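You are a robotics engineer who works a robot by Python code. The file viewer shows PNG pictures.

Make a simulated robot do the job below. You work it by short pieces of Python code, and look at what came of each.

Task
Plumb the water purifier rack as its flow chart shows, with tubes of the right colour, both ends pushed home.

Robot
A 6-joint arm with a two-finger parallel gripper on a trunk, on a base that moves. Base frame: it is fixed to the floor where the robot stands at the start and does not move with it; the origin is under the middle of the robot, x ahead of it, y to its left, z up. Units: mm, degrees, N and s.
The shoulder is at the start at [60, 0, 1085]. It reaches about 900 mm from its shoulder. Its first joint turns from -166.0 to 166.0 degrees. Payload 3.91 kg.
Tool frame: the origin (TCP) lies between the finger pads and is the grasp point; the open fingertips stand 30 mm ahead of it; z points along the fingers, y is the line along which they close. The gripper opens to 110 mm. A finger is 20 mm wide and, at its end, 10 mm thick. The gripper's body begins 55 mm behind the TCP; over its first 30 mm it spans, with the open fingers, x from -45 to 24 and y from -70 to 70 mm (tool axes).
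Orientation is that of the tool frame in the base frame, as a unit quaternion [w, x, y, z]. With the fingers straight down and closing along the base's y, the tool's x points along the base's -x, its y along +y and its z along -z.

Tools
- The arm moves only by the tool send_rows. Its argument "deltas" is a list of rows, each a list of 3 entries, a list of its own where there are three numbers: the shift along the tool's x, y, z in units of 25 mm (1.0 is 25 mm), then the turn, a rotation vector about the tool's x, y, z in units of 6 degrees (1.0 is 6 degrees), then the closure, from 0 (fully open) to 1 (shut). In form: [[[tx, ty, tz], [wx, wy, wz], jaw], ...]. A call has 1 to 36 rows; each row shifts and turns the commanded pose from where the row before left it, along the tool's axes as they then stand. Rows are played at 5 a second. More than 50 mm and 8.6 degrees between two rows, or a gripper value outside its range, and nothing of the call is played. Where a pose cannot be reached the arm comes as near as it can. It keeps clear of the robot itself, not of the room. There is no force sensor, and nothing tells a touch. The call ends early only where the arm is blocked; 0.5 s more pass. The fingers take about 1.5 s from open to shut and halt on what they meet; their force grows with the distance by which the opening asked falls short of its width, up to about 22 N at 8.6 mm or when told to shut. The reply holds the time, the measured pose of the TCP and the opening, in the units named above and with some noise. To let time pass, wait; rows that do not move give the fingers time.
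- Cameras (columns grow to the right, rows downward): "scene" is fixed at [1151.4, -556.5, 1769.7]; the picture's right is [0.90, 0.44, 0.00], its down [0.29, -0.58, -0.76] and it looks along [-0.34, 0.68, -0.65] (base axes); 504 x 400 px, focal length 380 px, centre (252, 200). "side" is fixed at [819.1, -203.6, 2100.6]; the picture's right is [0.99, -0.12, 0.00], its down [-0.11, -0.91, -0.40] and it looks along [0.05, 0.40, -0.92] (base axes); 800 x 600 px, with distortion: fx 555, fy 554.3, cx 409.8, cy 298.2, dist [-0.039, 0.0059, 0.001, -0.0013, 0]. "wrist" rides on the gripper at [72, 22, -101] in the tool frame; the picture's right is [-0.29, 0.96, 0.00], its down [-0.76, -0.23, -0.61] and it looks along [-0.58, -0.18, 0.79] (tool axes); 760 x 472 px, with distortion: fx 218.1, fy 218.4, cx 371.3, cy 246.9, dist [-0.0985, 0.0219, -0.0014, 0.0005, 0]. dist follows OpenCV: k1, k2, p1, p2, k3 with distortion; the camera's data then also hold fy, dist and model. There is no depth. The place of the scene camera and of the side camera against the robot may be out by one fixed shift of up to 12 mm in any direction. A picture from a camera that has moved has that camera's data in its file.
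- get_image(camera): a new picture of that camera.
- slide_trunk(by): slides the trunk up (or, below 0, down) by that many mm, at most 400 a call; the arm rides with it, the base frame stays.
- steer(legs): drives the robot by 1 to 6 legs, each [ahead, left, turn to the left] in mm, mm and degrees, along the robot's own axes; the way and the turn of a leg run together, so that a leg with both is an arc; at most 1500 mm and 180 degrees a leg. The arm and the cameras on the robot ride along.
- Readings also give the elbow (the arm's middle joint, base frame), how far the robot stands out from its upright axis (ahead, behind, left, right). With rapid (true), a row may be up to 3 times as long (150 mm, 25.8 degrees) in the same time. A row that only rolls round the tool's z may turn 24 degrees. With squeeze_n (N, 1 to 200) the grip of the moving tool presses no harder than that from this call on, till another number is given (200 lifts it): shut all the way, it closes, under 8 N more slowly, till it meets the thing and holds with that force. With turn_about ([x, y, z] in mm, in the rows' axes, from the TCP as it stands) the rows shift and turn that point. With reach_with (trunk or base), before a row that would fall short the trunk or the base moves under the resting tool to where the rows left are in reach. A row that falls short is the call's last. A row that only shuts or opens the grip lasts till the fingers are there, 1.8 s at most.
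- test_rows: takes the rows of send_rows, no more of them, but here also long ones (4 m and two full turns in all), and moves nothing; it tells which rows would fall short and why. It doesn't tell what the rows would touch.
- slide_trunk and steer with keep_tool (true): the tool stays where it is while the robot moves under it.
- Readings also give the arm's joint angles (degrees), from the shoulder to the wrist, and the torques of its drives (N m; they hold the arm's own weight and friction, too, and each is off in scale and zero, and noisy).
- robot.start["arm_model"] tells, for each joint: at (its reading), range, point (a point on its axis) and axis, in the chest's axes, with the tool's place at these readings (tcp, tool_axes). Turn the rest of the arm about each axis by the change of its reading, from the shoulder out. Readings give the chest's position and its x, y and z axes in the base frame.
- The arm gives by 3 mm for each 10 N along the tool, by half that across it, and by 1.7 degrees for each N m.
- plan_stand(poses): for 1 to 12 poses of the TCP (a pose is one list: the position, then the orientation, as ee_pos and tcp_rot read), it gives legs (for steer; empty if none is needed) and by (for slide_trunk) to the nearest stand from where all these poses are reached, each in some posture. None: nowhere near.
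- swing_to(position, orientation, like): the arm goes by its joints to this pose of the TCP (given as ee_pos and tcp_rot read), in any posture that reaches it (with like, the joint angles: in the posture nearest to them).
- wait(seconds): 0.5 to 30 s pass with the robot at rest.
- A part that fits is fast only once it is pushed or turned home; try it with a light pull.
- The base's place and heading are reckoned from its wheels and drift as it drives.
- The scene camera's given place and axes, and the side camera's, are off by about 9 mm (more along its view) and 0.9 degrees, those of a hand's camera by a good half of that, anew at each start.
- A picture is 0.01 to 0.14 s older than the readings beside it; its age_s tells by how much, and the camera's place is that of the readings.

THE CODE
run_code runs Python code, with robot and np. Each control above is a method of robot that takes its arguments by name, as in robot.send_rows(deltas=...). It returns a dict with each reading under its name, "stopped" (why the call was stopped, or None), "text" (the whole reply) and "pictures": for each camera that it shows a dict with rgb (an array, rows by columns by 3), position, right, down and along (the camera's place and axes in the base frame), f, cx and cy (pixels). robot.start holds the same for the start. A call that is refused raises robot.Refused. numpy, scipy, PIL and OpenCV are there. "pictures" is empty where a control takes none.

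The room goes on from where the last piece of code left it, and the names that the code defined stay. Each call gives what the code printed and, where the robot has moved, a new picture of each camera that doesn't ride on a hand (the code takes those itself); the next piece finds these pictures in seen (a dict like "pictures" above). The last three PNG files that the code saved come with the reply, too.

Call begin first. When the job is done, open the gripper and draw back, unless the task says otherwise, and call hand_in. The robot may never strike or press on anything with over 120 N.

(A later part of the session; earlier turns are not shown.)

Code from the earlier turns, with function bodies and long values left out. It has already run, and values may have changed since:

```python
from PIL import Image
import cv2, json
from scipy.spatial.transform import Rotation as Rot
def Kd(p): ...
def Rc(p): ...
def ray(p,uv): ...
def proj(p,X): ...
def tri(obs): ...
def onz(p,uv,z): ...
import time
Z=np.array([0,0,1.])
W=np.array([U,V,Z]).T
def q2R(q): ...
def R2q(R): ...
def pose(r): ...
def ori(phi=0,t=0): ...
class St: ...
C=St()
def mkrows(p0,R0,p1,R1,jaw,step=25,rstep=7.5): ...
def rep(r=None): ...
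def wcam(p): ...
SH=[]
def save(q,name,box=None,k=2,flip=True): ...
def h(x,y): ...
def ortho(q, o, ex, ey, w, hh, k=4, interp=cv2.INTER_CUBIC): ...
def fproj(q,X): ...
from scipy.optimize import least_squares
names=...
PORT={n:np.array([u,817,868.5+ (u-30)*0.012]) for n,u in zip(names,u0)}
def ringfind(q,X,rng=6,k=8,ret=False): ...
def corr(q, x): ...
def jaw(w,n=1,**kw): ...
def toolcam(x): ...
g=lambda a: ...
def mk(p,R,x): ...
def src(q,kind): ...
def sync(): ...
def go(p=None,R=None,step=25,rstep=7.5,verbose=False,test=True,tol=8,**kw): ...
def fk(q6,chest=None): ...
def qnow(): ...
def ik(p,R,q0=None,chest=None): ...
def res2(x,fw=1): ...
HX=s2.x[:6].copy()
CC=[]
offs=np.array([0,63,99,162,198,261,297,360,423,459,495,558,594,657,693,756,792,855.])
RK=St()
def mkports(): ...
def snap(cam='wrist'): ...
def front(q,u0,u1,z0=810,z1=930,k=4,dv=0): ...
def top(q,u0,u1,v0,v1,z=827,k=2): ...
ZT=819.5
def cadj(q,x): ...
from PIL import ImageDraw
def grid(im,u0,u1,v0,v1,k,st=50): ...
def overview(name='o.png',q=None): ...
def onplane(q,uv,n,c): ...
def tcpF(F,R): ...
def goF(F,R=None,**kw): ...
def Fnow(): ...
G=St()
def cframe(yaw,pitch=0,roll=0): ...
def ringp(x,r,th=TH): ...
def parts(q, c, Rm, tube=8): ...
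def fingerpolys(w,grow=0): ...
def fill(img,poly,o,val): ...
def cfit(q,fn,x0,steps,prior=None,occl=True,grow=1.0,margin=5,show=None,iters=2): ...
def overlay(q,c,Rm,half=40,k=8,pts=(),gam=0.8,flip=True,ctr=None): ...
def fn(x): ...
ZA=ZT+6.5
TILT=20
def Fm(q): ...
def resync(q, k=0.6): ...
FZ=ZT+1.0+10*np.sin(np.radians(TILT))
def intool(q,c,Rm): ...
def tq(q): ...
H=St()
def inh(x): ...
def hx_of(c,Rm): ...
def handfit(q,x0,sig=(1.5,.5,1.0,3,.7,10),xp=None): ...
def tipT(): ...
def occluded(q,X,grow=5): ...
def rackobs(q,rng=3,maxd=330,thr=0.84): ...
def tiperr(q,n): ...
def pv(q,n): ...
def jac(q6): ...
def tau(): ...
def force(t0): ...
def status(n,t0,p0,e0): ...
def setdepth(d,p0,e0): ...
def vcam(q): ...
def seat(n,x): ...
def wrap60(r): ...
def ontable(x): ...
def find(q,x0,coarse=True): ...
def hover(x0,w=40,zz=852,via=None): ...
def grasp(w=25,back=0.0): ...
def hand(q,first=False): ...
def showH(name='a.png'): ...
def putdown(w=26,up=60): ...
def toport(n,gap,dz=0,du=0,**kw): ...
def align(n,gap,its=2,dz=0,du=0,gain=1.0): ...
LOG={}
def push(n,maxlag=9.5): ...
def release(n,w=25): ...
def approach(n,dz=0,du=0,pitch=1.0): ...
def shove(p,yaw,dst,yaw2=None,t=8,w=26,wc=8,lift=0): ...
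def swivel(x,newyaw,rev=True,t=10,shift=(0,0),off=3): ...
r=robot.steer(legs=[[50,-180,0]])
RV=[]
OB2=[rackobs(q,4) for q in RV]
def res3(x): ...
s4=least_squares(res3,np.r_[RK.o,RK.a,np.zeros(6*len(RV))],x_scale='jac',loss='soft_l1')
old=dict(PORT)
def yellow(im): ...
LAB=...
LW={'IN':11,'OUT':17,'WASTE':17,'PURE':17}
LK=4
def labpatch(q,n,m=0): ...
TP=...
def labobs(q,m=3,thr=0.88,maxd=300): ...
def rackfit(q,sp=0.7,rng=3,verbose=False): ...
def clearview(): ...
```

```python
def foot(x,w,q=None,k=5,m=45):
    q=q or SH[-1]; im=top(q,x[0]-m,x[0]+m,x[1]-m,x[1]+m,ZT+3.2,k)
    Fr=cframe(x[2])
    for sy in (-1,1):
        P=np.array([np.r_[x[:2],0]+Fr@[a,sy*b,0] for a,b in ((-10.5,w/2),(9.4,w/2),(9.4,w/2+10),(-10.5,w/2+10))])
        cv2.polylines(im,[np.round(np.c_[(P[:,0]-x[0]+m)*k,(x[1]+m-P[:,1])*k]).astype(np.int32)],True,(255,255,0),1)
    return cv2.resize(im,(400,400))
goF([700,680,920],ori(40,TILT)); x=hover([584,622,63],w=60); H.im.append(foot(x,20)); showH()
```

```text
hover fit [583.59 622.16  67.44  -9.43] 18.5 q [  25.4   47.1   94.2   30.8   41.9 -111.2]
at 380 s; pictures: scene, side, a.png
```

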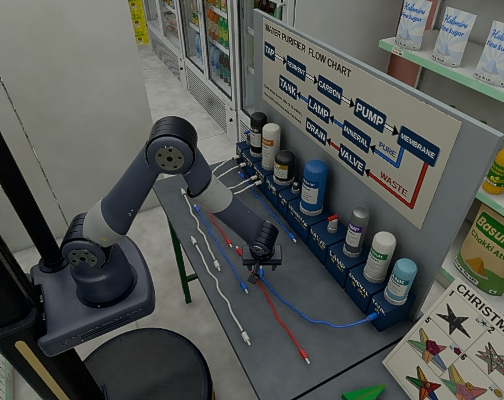

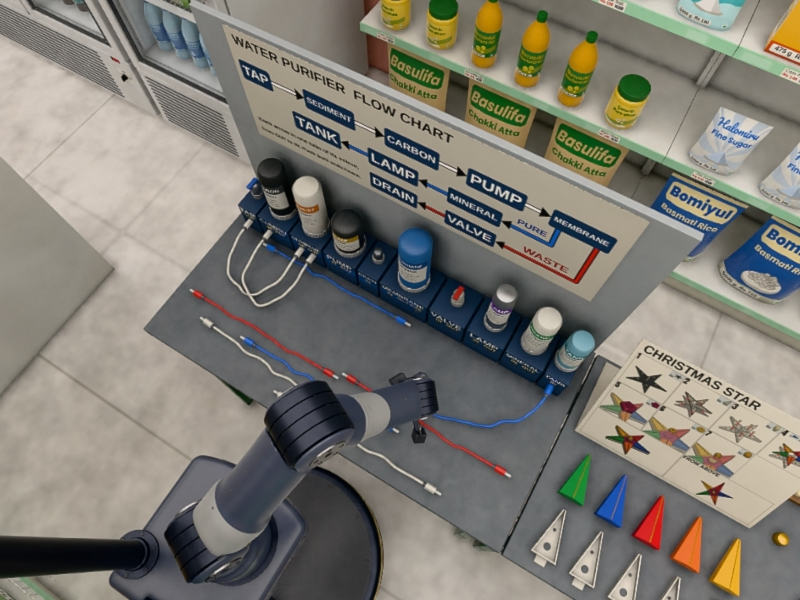

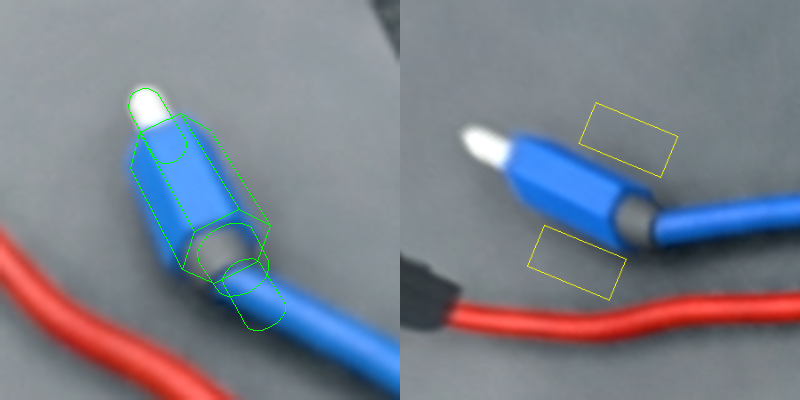

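```python
G.kink=0.
_parts=parts
def parts(q,c,Rm,tube=8):
    out=_parts(q,c,Rm,tube)
    if G.kink==0: return out
    neck=c-Rm[:,0]*(G.L/2+G.cl); Rk=Rot.from_rotvec([0,0,np.radians(G.kink)]).as_matrix()@Rm
    P=np.vstack([ringp(0,3.2),ringp(-tube,3.2)])@Rk.T+neck
    return [(l,fproj(q,P) if l==3 else p) for l,p in out]
def ontk(x):
    G.kink=x[4] if len(x)>4 else 0.; return ontable(x)
def find(q,x0,coarse=True):
    x0=np.r_[x0,0,0][:5].astype(float); best=None
    starts=[(0,0,0)] if not coarse else [(0,0,0),(2,0,-6),(-2,0,-6),(2,0,6),(-2,0,6)]
    l=cframe(x0[2])[:,1]
    for a,b,c in starts:
        x=x0+np.r_[l[:2]*a,c,0,0]
        if coarse:
            y,rms=cfit(q,lambda y:ontk(np.r_[y[:3],x0[3],y[3]]),x[[0,1,2,4]],[1,1,3,10],margin=7,iters=2); x[[0,1,2,4]]=y
        x,rms=cfit(q,ontk,x,[.4,.4,1.5,4,6],margin=5,iters=2,prior=lambda y:np.array([(y[3]-x0[3])/2]))
        if best is None or rms<best[1]: best=(x,rms)
    G.kink=0.
    return best
t=time.time(); q=SH[-1]; x,rms=find(q,[584,622,62,0,30]); print(x,rms,time.time()-t); H.t=x
H.im=[overlay(q,*ontable(x),k=5),foot(x,21)]; showH()
```

```text
[582.88 621.41  64.36  -1.77  42.72] 13.864081785467315 8.835424423217773
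at 380 s; pictures: a.png
```

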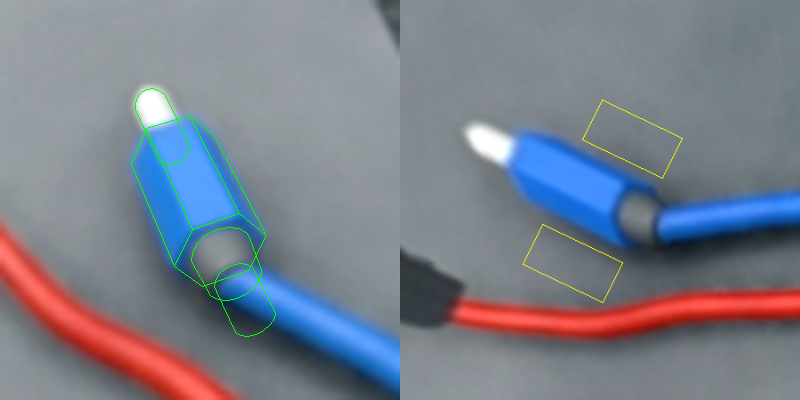

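```python
def grasp(w=25,back=0.0):
    x=H.t; R=ori(x[2],TILT); d=cframe(x[2])[:,0]
    jaw(max(w,30))
    goF(np.array([x[0],x[1],838])-d*back,R,step=8); go(); q=snap(); resync(q)
    x1,rms=find(q,x,False)
    if np.abs(x1-x)[:2].max()>2.5: raise RuntimeError(f'fits disagree {x} {x1}')
    x=(x+x1)/2
    if w<30: jaw(w)
    goF(np.array([x[0],x[1],FZ])-d*back,ori(x[2],TILT),step=5); go(); q=snap()
    if Fm(q)[2]>FZ+2.2:
        print('F',Fm(q)); goF(Fnow()+[0,0,25]); raise RuntimeError('finger is on something')
    x2,rms=find(q,x,False); H.im.append(overlay(q,*ontable(x2),k=5))
    H.pre=hx_of(*intool(q,*ontable(x2))); H.pre[5]=x2[3]; H.pre[2]=(H.pre[2]+1.9)/2
    print('low fit',x2,round(rms,1),'F',Fm(q),'pre',H.pre)
    jaw(0); go(); H.q0=snap(); print('width',H.q0['w'])
    if not 11<H.q0['w']<15.5: raise RuntimeError('bad width')
    goF(Fnow()+[0,0,12],step=6); go(); q=snap(); hand(q,first=True)
grasp(21)
goF([600,660,870],ori(55,TILT),step=12); goF([670,735,885],ori(15,TILT),step=12,rstep=5)
approach('LAMP_O')
if push('LAMP_O'): release('LAMP_O')
showH()
goF([500,740,930],ori(0,TILT)); overview()
```

```text
low fit [583.34 621.62  64.3   -3.12  42.04] 14.3 F [583.7  621.41 824.24] pre [ 0.41 -0.03  1.92  0.    0.   -3.12]
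width 13.7
in hand [-1.24 -0.2   1.92 -2.06  0.   -2.53] 16.9 w 13.7
in hand [-1.18 -0.2   1.92  1.44  0.   -1.71] 13.1 w 13.7
rackfit 14 [0.48 0.19 0.15] res px 0.22
ready LAMP_O [ 0.21 -4.26  0.09]
0:0.1/-0N 2:2.2/2N 5:3.6/5N 7:5.6/4N 10:8.0/7N 13:8.9/11N 15:9.7/14N 17:12.0/13N 18:13.9/13N 20:14.1/15N 22:14.1/20N | side [0.43 0.45] F [ 1. 20. -1.]
in hand [-0.58 -0.2   1.92  3.84  0.   -4.16] 10.3 w 13.7
home slip [0.6  2.84]
pull 14:14.1/-3N 10:13.2/-13N 14:13.0/-1N
seat gap, roll [ 1.4  -2.54] 11.6
at 414 s; pictures: scene, side, a.png, o.png
```

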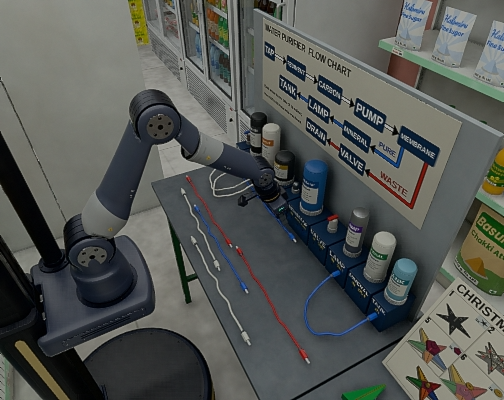

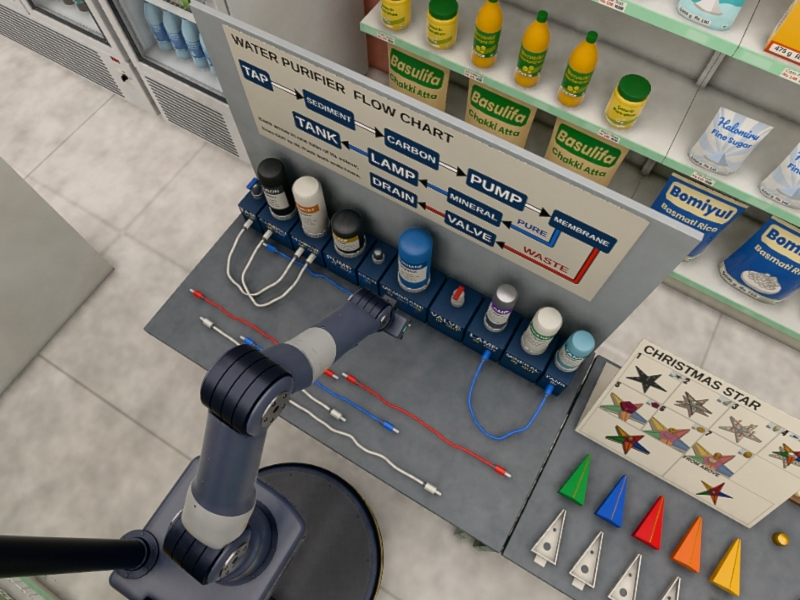

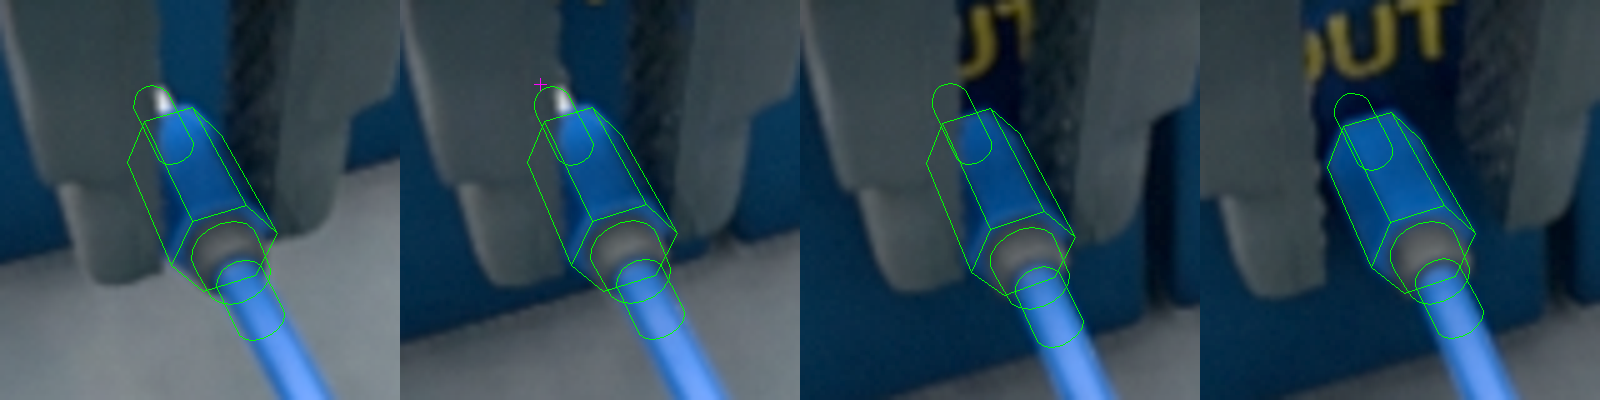

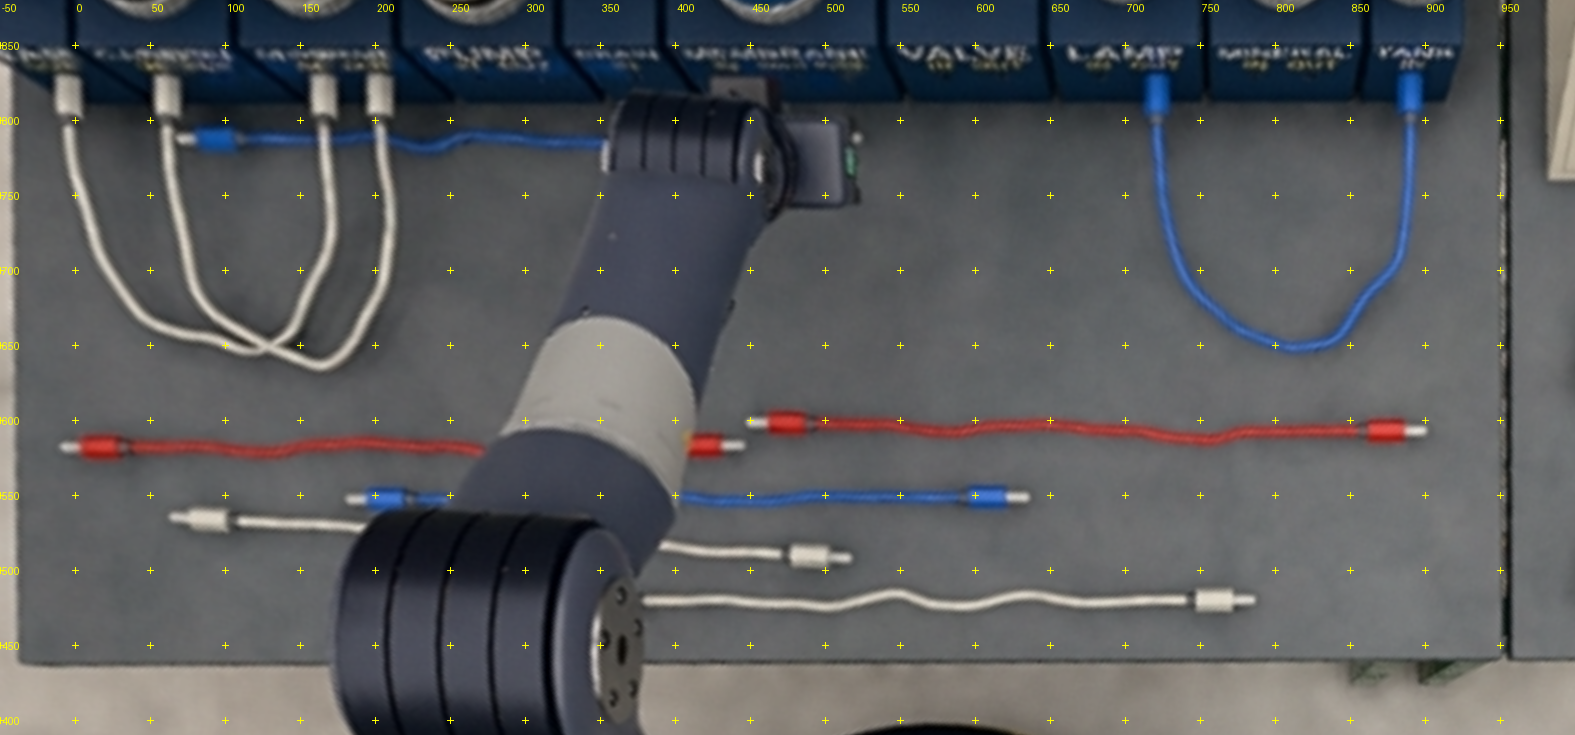

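```python
def reseat(n,w=25):
    H.x=np.array([1.0,-0.2,1.9,0,0,0.]); H.im=[]
    R=ori(np.degrees(RK.a),TILT); p=PORT[n]+RK.n*14.3-R@tipT()
    jaw(w); go(p-R[:,2]*25+[0,-20,25],R); go(p-R[:,2]*25,step=12); go(); q=rackfit(snap()); resync(dict(P=q['Pv'],R=q['Rv']),0.9)
    go(p-R[:,2]*10,R,step=8); go(p,step=5); align(n,-14.3,1)
    go(); q=rackfit(snap()); x0,_=cfit(vcam(q),lambda x:seat(n,x),[1,0],[.4,3])
    t0=tau(); jaw(0); go(); q=rackfit(snap()); e0=tiperr(q,n); p0=C.p.copy(); log=[f'start {e0[1]:.1f} w {q["w"]}']
    for d in (2.5,4.5,6,7.2):
        setdepth(e0[1]+d,p0,e0); q=rackfit(snap()); e=tiperr(q,n); F=force(t0); log.append(f'{d}:{e[1]-e0[1]:.1f}/{F[1]:.0f}N')
        if F[1]>21: break
    setdepth(e[1]+0.7,p0,e0); q=rackfit(snap()); log.append(f'rest {tiperr(q,n)[1]-e0[1]:.1f}/{force(t0)[1]:.0f}N')
    print(n,'gap before',x0[0].round(2),' '.join(log)); release(n,w)
reseat('LAMP_O'); reseat('TANK'); showH()
```

```text
LAMP_O gap before 1.61 start 13.7 w 14.0 2.5:0.0/6N 4.5:0.5/12N 6:1.1/16N 7.2:1.1/20N rest 1.1/5N
seat gap, roll [ 0.41 -4.6 ] 12.4
TANK gap before 1.22 start 14.2 w 13.9 2.5:-0.0/7N 4.5:0.3/13N 6:0.1/16N 7.2:0.2/19N rest 0.2/1N
seat gap, roll [ 0.75 -2.47] 9.8
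at 444 s; pictures: scene, side, a.png
```

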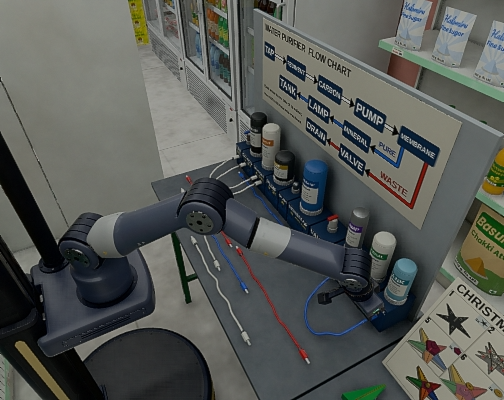

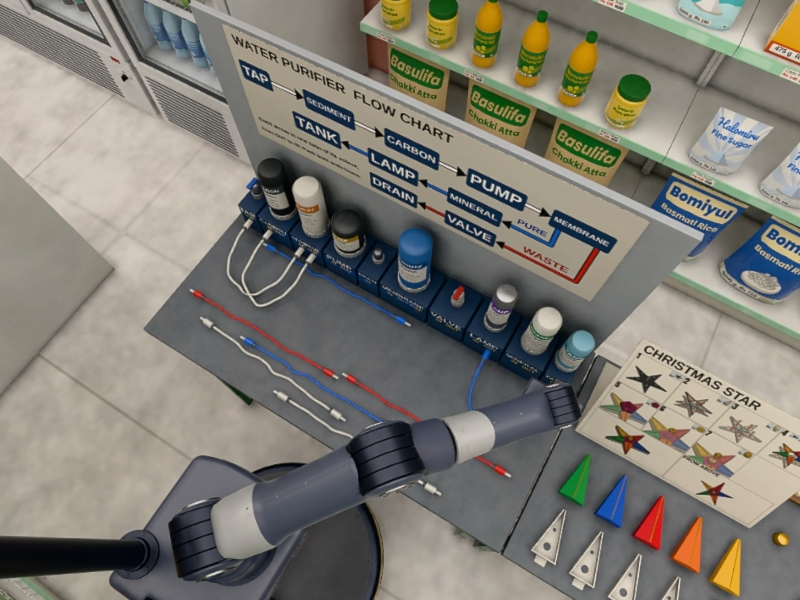

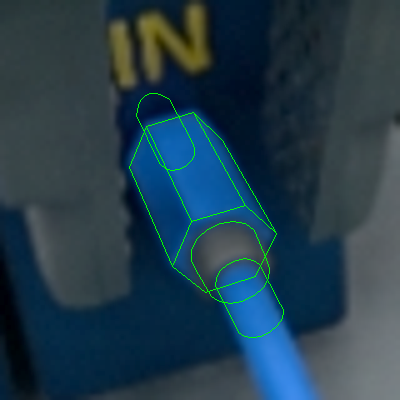

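```python
def push(n,maxlag=9.5):
    H.t0=t0=tau();H.p0=p0=C.p.copy();e0=H.e0; home=False; log=[]; D=[]
    def st():
        q=rackfit(snap()); e=tiperr(q,n); cmd=(C.p-p0)@RK.n+e0[1]; F=force(t0); log.append(f'{cmd:.0f}:{e[1]:.1f}/{F[1]:.0f}N'); return q,e,cmd,F
    for d in [0.5,2.5,4.5,7,10,13,15,17,18.5,20,21.5,23,24.5,26]:
        setdepth(d,p0,e0); q,e,cmd,F=st(); lag=cmd-e[1]; D.append(e[1])
        if e[1]<3 and lag>3: print('blocked at the mouth',e,F); break
        if e[1]>13.4 and (lag>6.5 or F[1]>21) and D[-1]-D[-2]<0.7: home=True; break
        if lag>maxlag or F[1]>32: break
    print(' '.join(log),'| side',e[[0,2]],'F',F.round())
    x_old=H.x.copy(); hand(q); slip=H.x-x_old; H.x=x_old
    H.depth=e[1]; print('home' if home else 'NOT HOME','slip',slip[[0,3]])
    if not home or slip[0]<-1.8:
        setdepth(e[1],p0,e0); return False
    log=[]; ds=[]
    for d in (e[1]-2.5,e[1]+3,e[1]+6.5,e[1]+0.7):
        setdepth(d,p0,e0); q,e2,cmd,F=st(); ds.append(e2[1])
    print('pull/push',' '.join(log)); LOG[n]=(e[1],ds)
    return ds[0]>e[1]-1.5 and ds[-1]>e[1]-0.7
goF([600,700,930],ori(0,TILT)); jaw(110); goF([400,760,875],ori(0,15)); go(); q=rackfit(snap(),verbose=True); resync(q)
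im=grid(top(vcam(q),260,560,740,830,ZT+3.2,5),260,560,740,830,5,10)
d=ImageDraw.Draw(im); d.line([(0,(830-(RK.o[1]+234*np.tan(RK.a)))*5),(1500,(830-(RK.o[1]+534*np.tan(RK.a)))*5)],fill=(255,0,255)); im.save('a.png')
for t in (25,30): print(ik(tcpF([340,800,826],ori(0,t)),ori(0,t),qnow()),ik(tcpF([470,700,826],ori(0,t)),ori(0,t),qnow()))
```

```text
rackfit 10 [ 1.05 -0.41  0.23] res px 0.09
(array([-13.93,  60.62,  72.28, -15.87,  23.63,  28.29]), np.float64(4.1543199578410586e-13)) (array([ 0.12, 50.17, 98.36, -3.59,  6.45,  4.47]), np.float64(2.3500958789364345e-13))
(array([-14.46,  59.97,  76.32, -28.24,  16.47,  40.82]), np.float64(3.6261592748581053e-10)) (array([  0.07,  50.34, 101.73,  13.48,  -2.16, -12.56]), np.float64(5.041524701102402e-13))
at 452 s; pictures: scene, side, a.png
```

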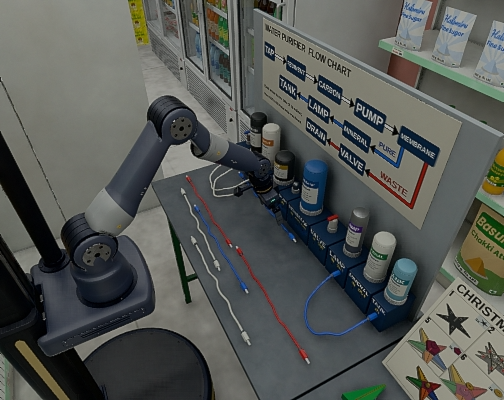

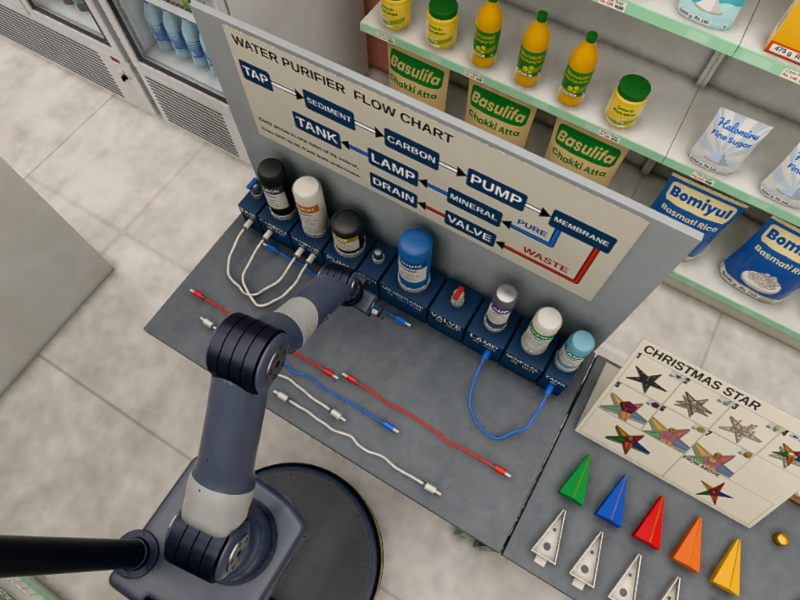

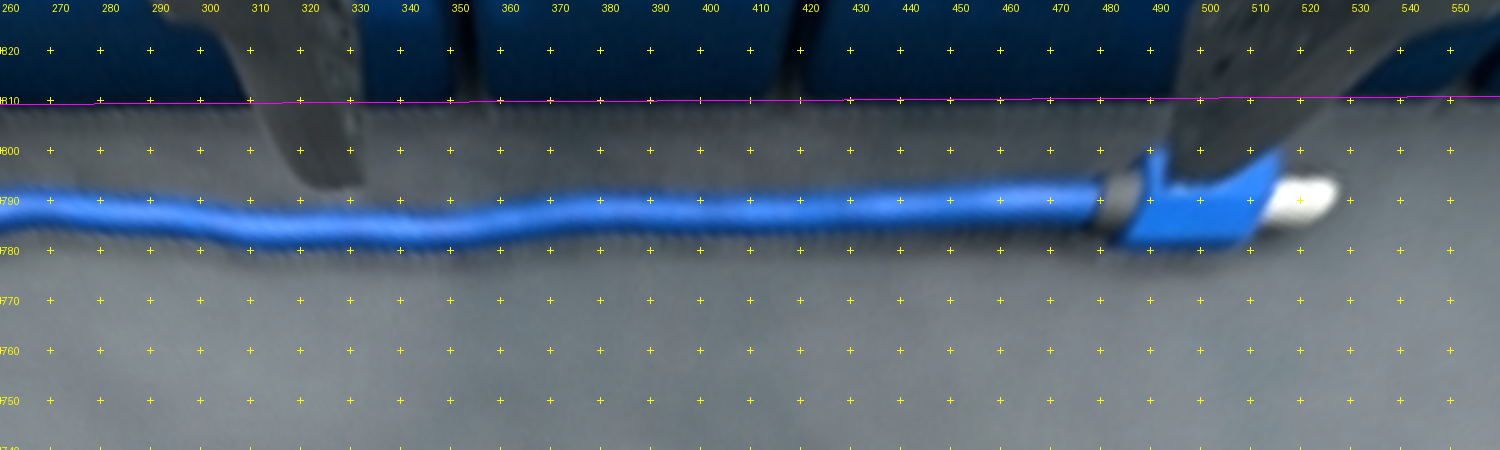

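```python
def goA(A,R,**kw): return go(np.array(A,float)-R@[10,0,30],R,**kw)
jaw(0); R=ori(0.3,28); A=np.array([330,790.3,ZT+1.0])
goA(A-R[:,2]*35,R,step=12); go(); q=rackfit(snap(),verbose=True); resync(dict(P=q['Pv'],R=q['Rv']),0.9)
goA(A-R[:,2]*12,R,step=8); go(); q=rackfit(snap(),verbose=True); resync(dict(P=q['Pv'],R=q['Rv']),0.8); t0=tau()
goA(A,R,step=4); go(); q=rackfit(snap()); print(q['Pv']+q['Rv']@[10,0,30],force(t0))
goA(A+[0,-25,0],ori(0,22),step=5,rstep=2); goA([370,725,ZT+1],ori(0,15),step=8,rstep=2); goA([440,690,ZT+1],ori(0,12),step=8,rstep=2)
goA([440,705,ZT+3],C.R,step=8); go(C.p+[0,0,70]); goF([650,700,930],ori(-30,15)); overview()
```

```text
rackfit 13 [0.14 0.41 0.26] res px 0.16
rackfit 7 [-0.21 -0.49  0.93] res px 0.13
[329.81 790.52 820.08] [-0.11  0.25 -0.4 ]
at 468 s; pictures: scene, side, o.png
```

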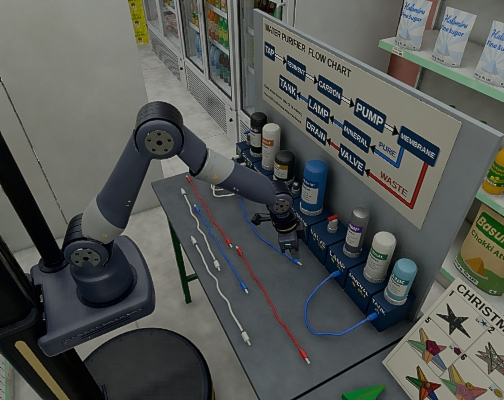

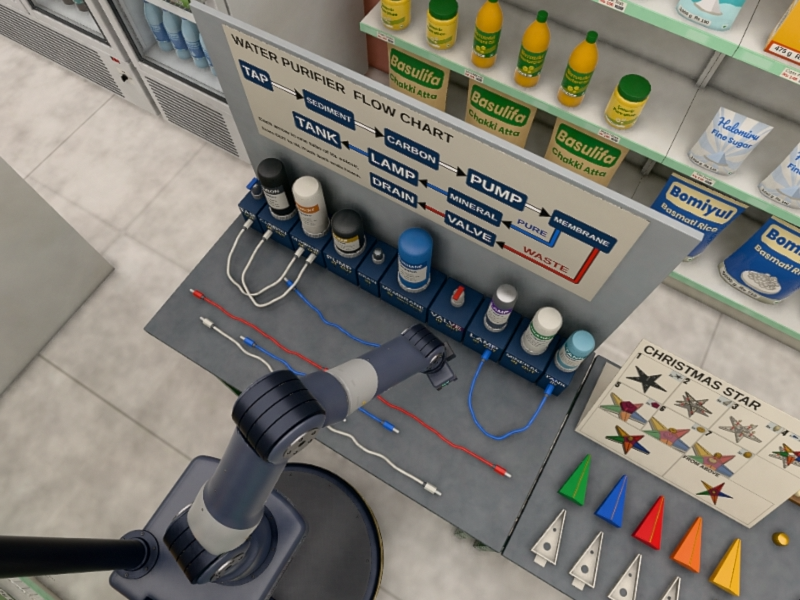

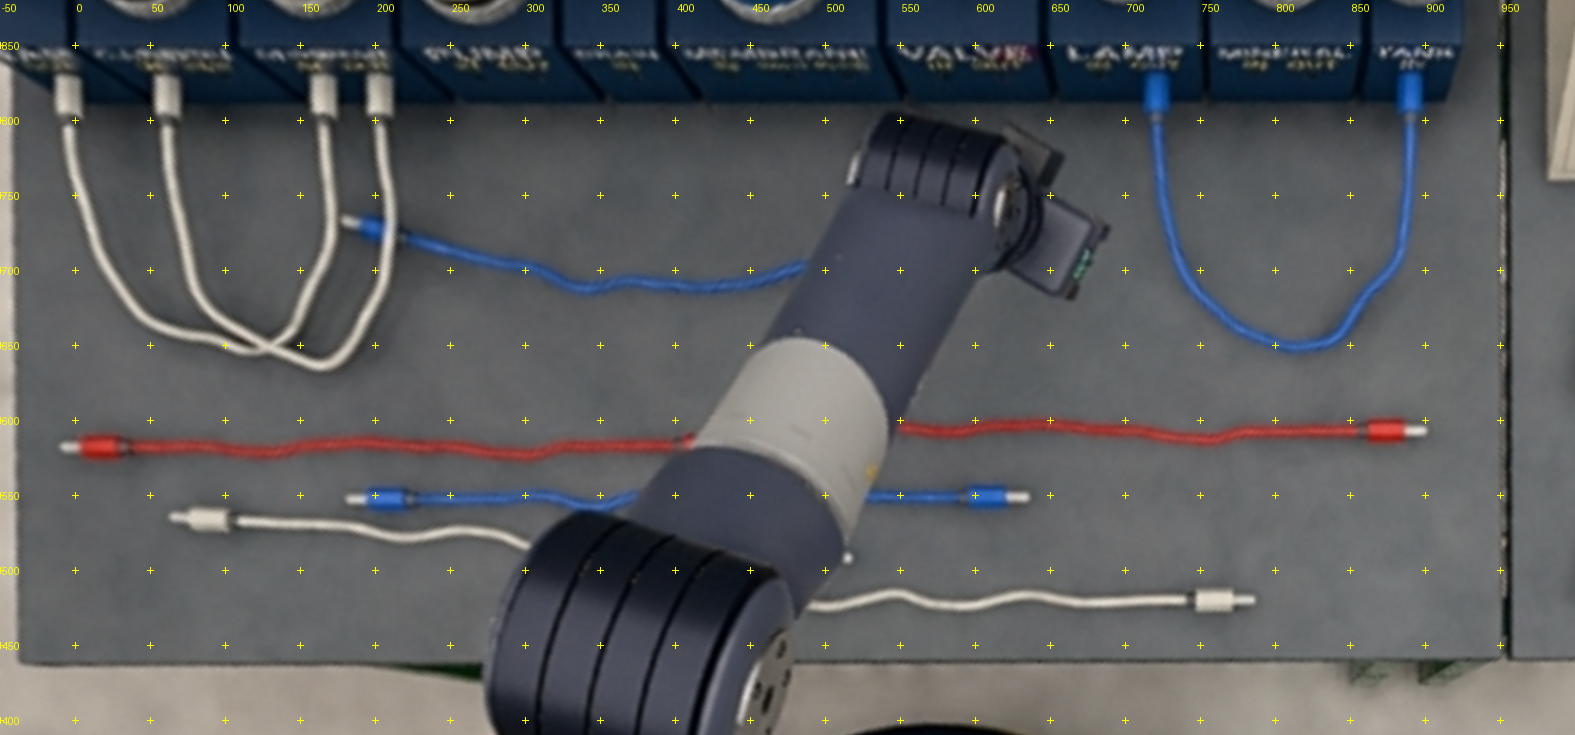

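```python
def look(u,v,yaw=0,zz=900,m=(170,110),name='b.png',t=10):
    jaw(90); goF([u,v,zz],ori(yaw,t)); go(); q=snap(); resync(q)
    grid(top(q,u-m[0],u+m[0],v-m[1],v+m[1],ZA,3),u-m[0],u+m[0],v-m[1],v+m[1],3,20).save(name); return q
look(590,715,-60);
```

```text
at 472 s; pictures: scene, side, b.png
```

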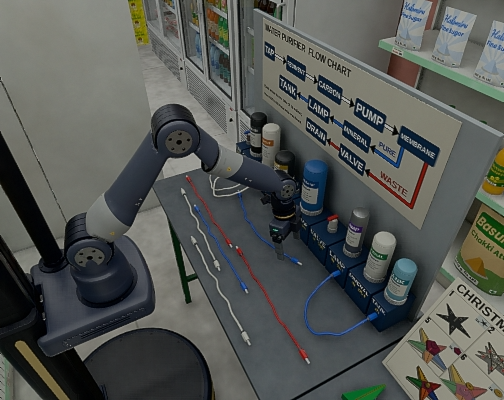

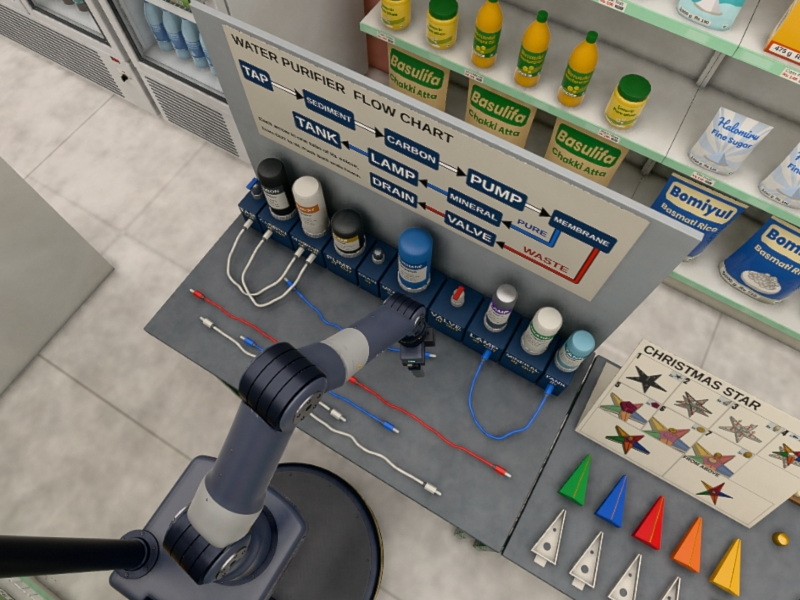

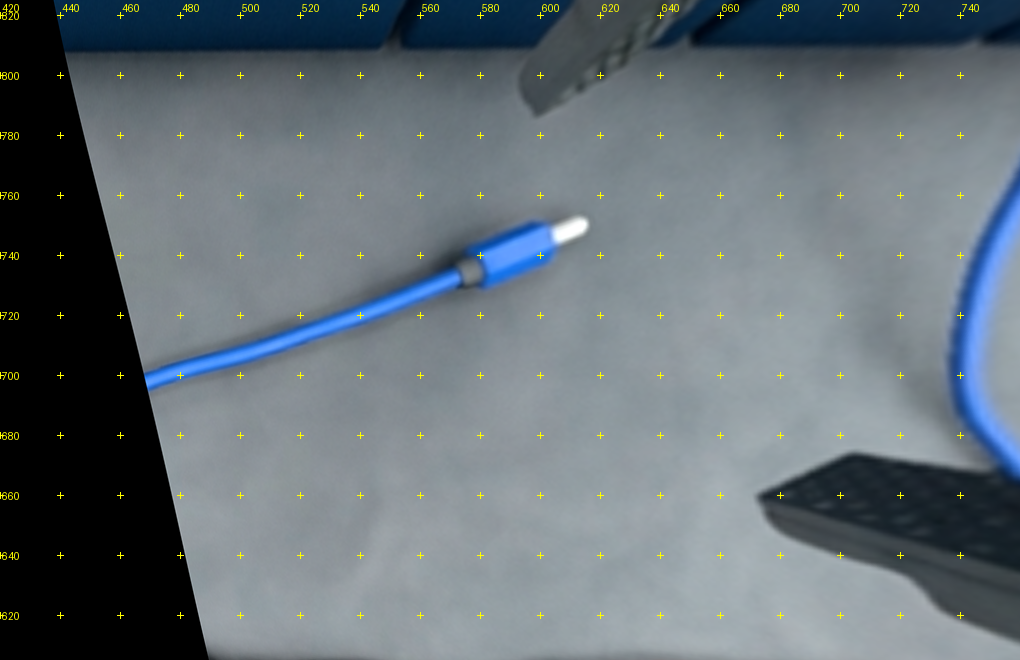

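```python
hover([591,740,-68]); grasp(25)
goF([630,730,895],ori(-75,TILT),step=12); goF([790,730,900],ori(-60,TILT),step=15,rstep=5)
approach('MIN_O')
if push('MIN_O'): release('MIN_O')
showH(); overview()
```

```text
hover fit [588.31 738.57 -67.63  -2.82   2.67] 14.7 q [  5.4  55.9  74.6 -26.3  43.4  82.2]
low fit [589.2  740.37 -67.66  -1.77   2.01] 16.3 F [588.47 740.1  823.85] pre [ 0.76 -0.03  2.08  0.    0.   -1.77]
width 13.9
in hand [ 0.01 -0.2   2.08  0.97  0.    0.44] 15.6 w 13.9
in hand [-0.15 -0.2   2.08  3.2   0.    1.78] 12.5 w 13.9
rackfit 9 [0.4  0.09 0.43] res px 0.22
ready MIN_O [ 0.42 -3.66  0.12]
1:-0.1/0N 2:2.3/0N 4:3.7/1N 7:4.6/4N 10:8.0/4N 13:9.5/8N 15:10.3/12N 17:11.5/17N 19:14.3/12N 20:15.4/13N 21:15.4/16N 23:15.3/19N | side [0.26 0.3 ] F [ 1. 19. -1.]
in hand [ 0.08 -0.2   2.08  4.17  0.    1.19] 10.7 w 13.9
home slip [0.23 3.17]
pull/push 13:15.3/-7N 18:15.3/5N 22:15.4/16N 16:15.4/1N
seat gap, roll [ 0.31 -2.96] 11.3
at 512 s; pictures: scene, side, a.png, o.png
```

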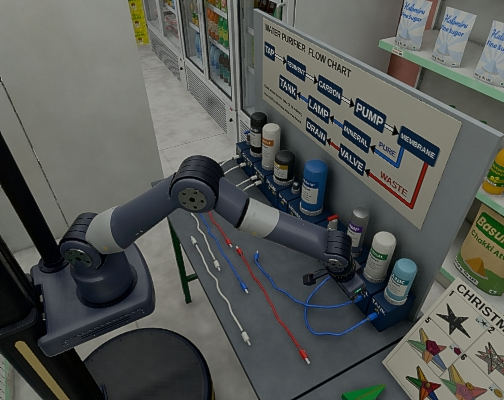

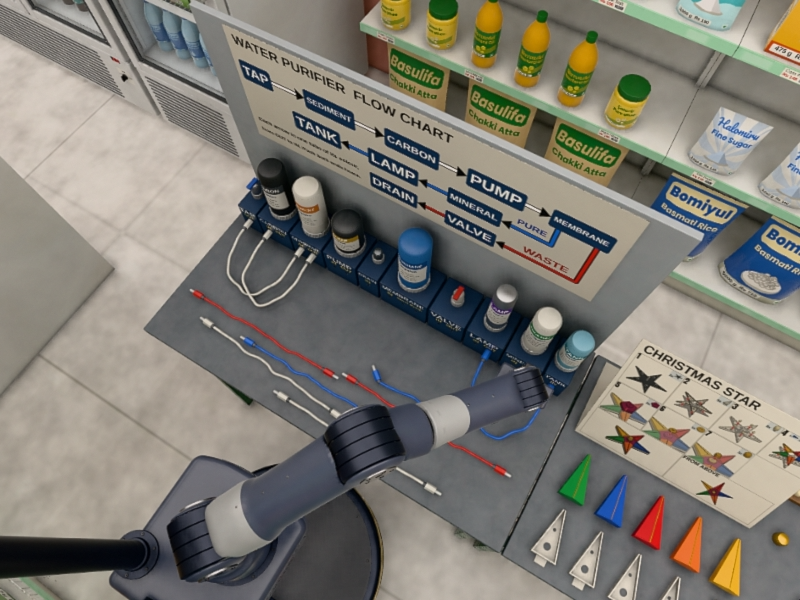

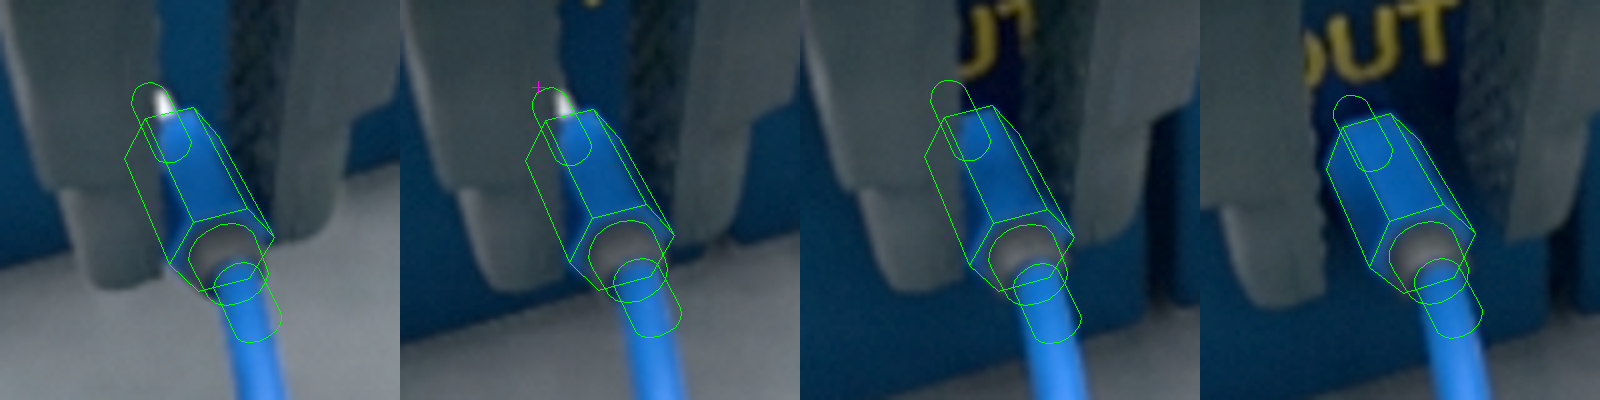

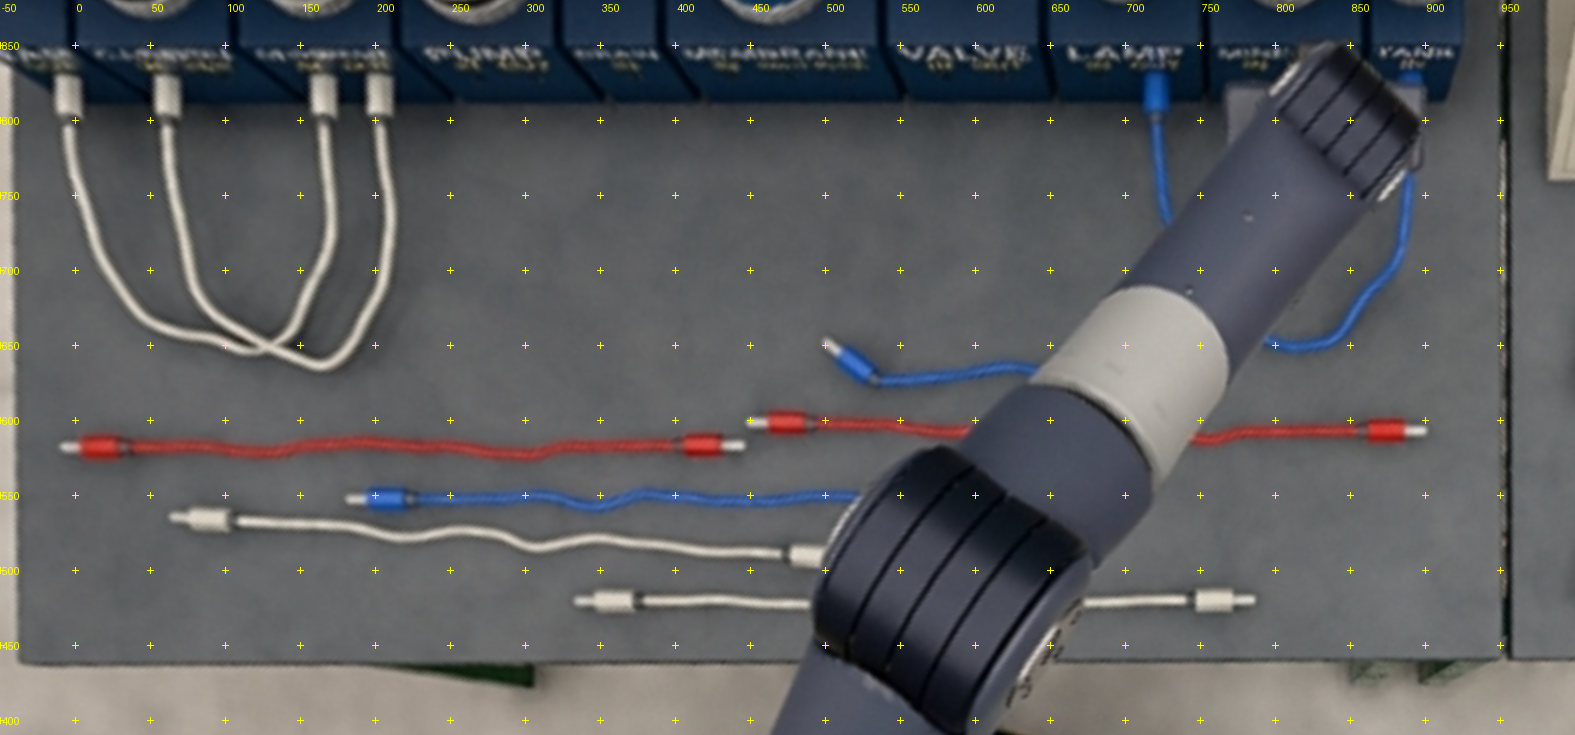

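```python
goF([620,680,920],ori(35,TILT)); hover([519,638,49,0,45]); grasp(24)
goF([550,680,875],ori(45,TILT),step=12); goF([640,735,890],ori(15,TILT),step=12,rstep=5)
approach('LAMP_I')
if push('LAMP_I'): release('LAMP_I')
showH(); overview()
```

```text
hover fit [519.29 636.91  52.83  -2.82  50.9 ] 12.5 q [ 15.4  45.2  99.1  35.7  31.3 -93.4]
low fit [518.79 636.78  52.99  -3.66  53.54] 14.6 F [519.96 637.63 824.01] pre [ 0.43  1.37  2.06  0.    0.   -3.66]
width 13.8
in hand [-0.72 -0.2   2.06 -1.14  0.   -2.6 ] 16.5 w 13.8
in hand [-0.22 -0.2   2.06  4.26  0.   -4.44] 11.4 w 13.8
rackfit 14 [ 0.82 -0.31 -0.25] res px 0.16
ready LAMP_I [ 0.46 -4.16 -0.56]
0:0.8/0N 3:2.3/2N 5:3.6/3N 7:5.9/5N 10:8.1/6N 13:9.2/11N 15:9.9/14N 17:12.8/13N 18:14.0/13N 20:14.4/15N 22:14.4/18N | side [0.41 0.93] F [ 2. 18. -4.]
in hand [ 0.84 -0.2   2.06  6.92  0.   -3.24] 13.8 w 13.8
home slip [1.06 5.92]
pull/push 12:14.3/-6N 17:14.3/5N 21:14.4/15N 15:14.4/4N
seat gap, roll [ 0.91 -0.87] 13.3
at 550 s; pictures: scene, side, a.png, o.png
```

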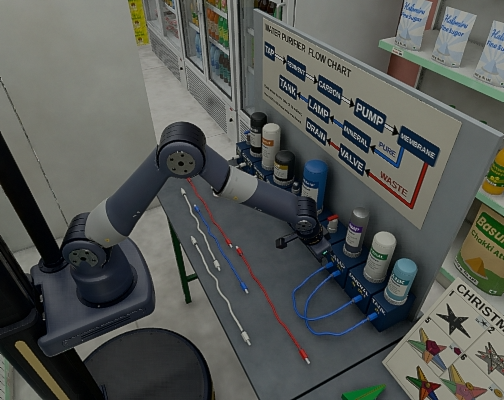

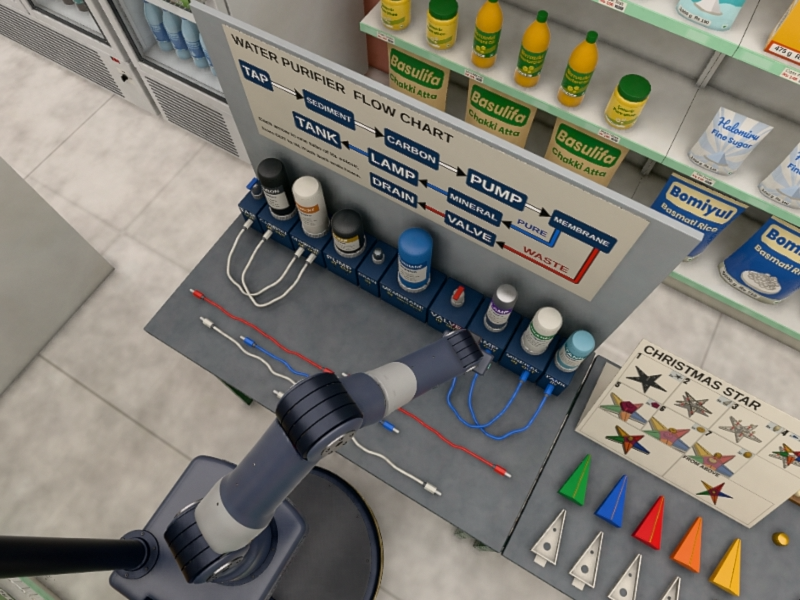

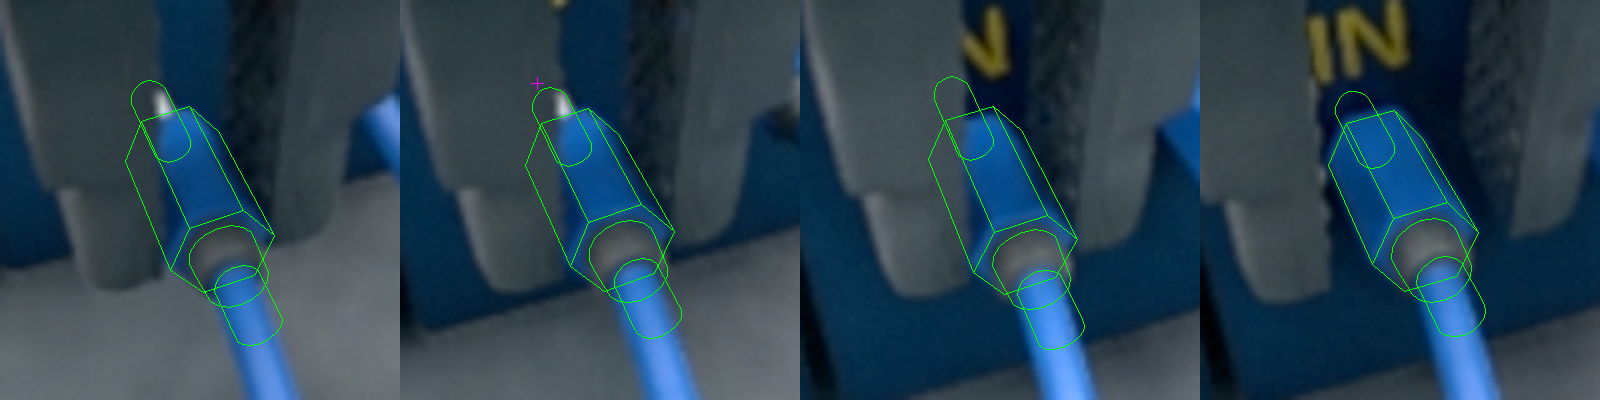

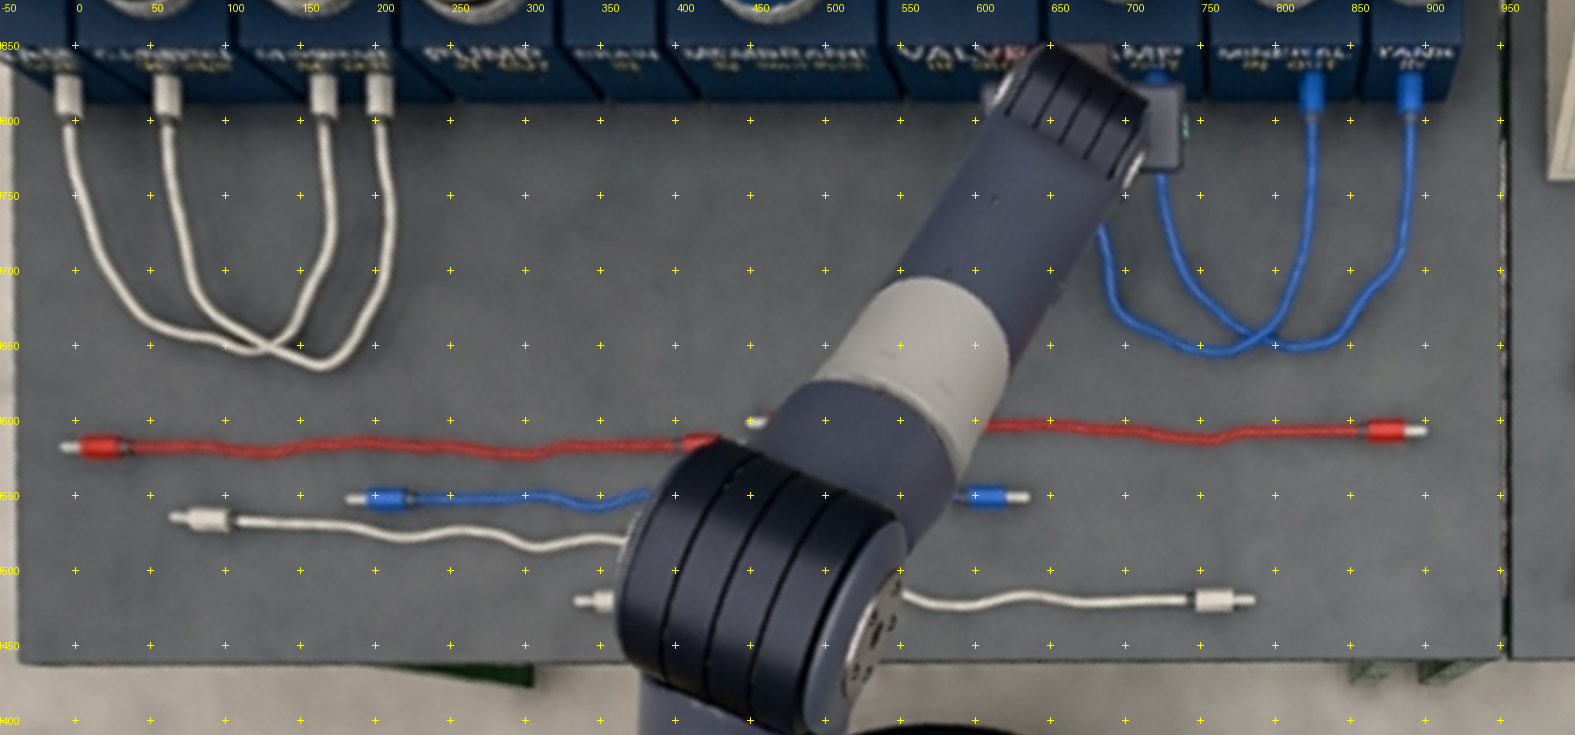

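```python
grid(top(CC[2],380,660,790,880,919.5,4),380,660,790,880,4,10).save('b.png')
goF([560,690,920],ori(50,TILT)); hover([473,599,90]); grasp(25); showH()
```

```text
hover fit [472.26 597.82  88.69  -0.01   1.5 ] 13.7 q [  11.5   45.7   97.8   28.9   43.9 -122.7]
low fit [473.89 597.87  89.24  -1.27  -1.13] 13.3 F [473.05 597.72 824.07] pre [-0.85 -0.17  1.95  0.    0.   -1.27]
width 13.4
in hand [ 0.61 -0.2   1.95  1.28  0.   -0.45] 11.2 w 13.4
at 561 s; pictures: scene, side, b.png, a.png
```

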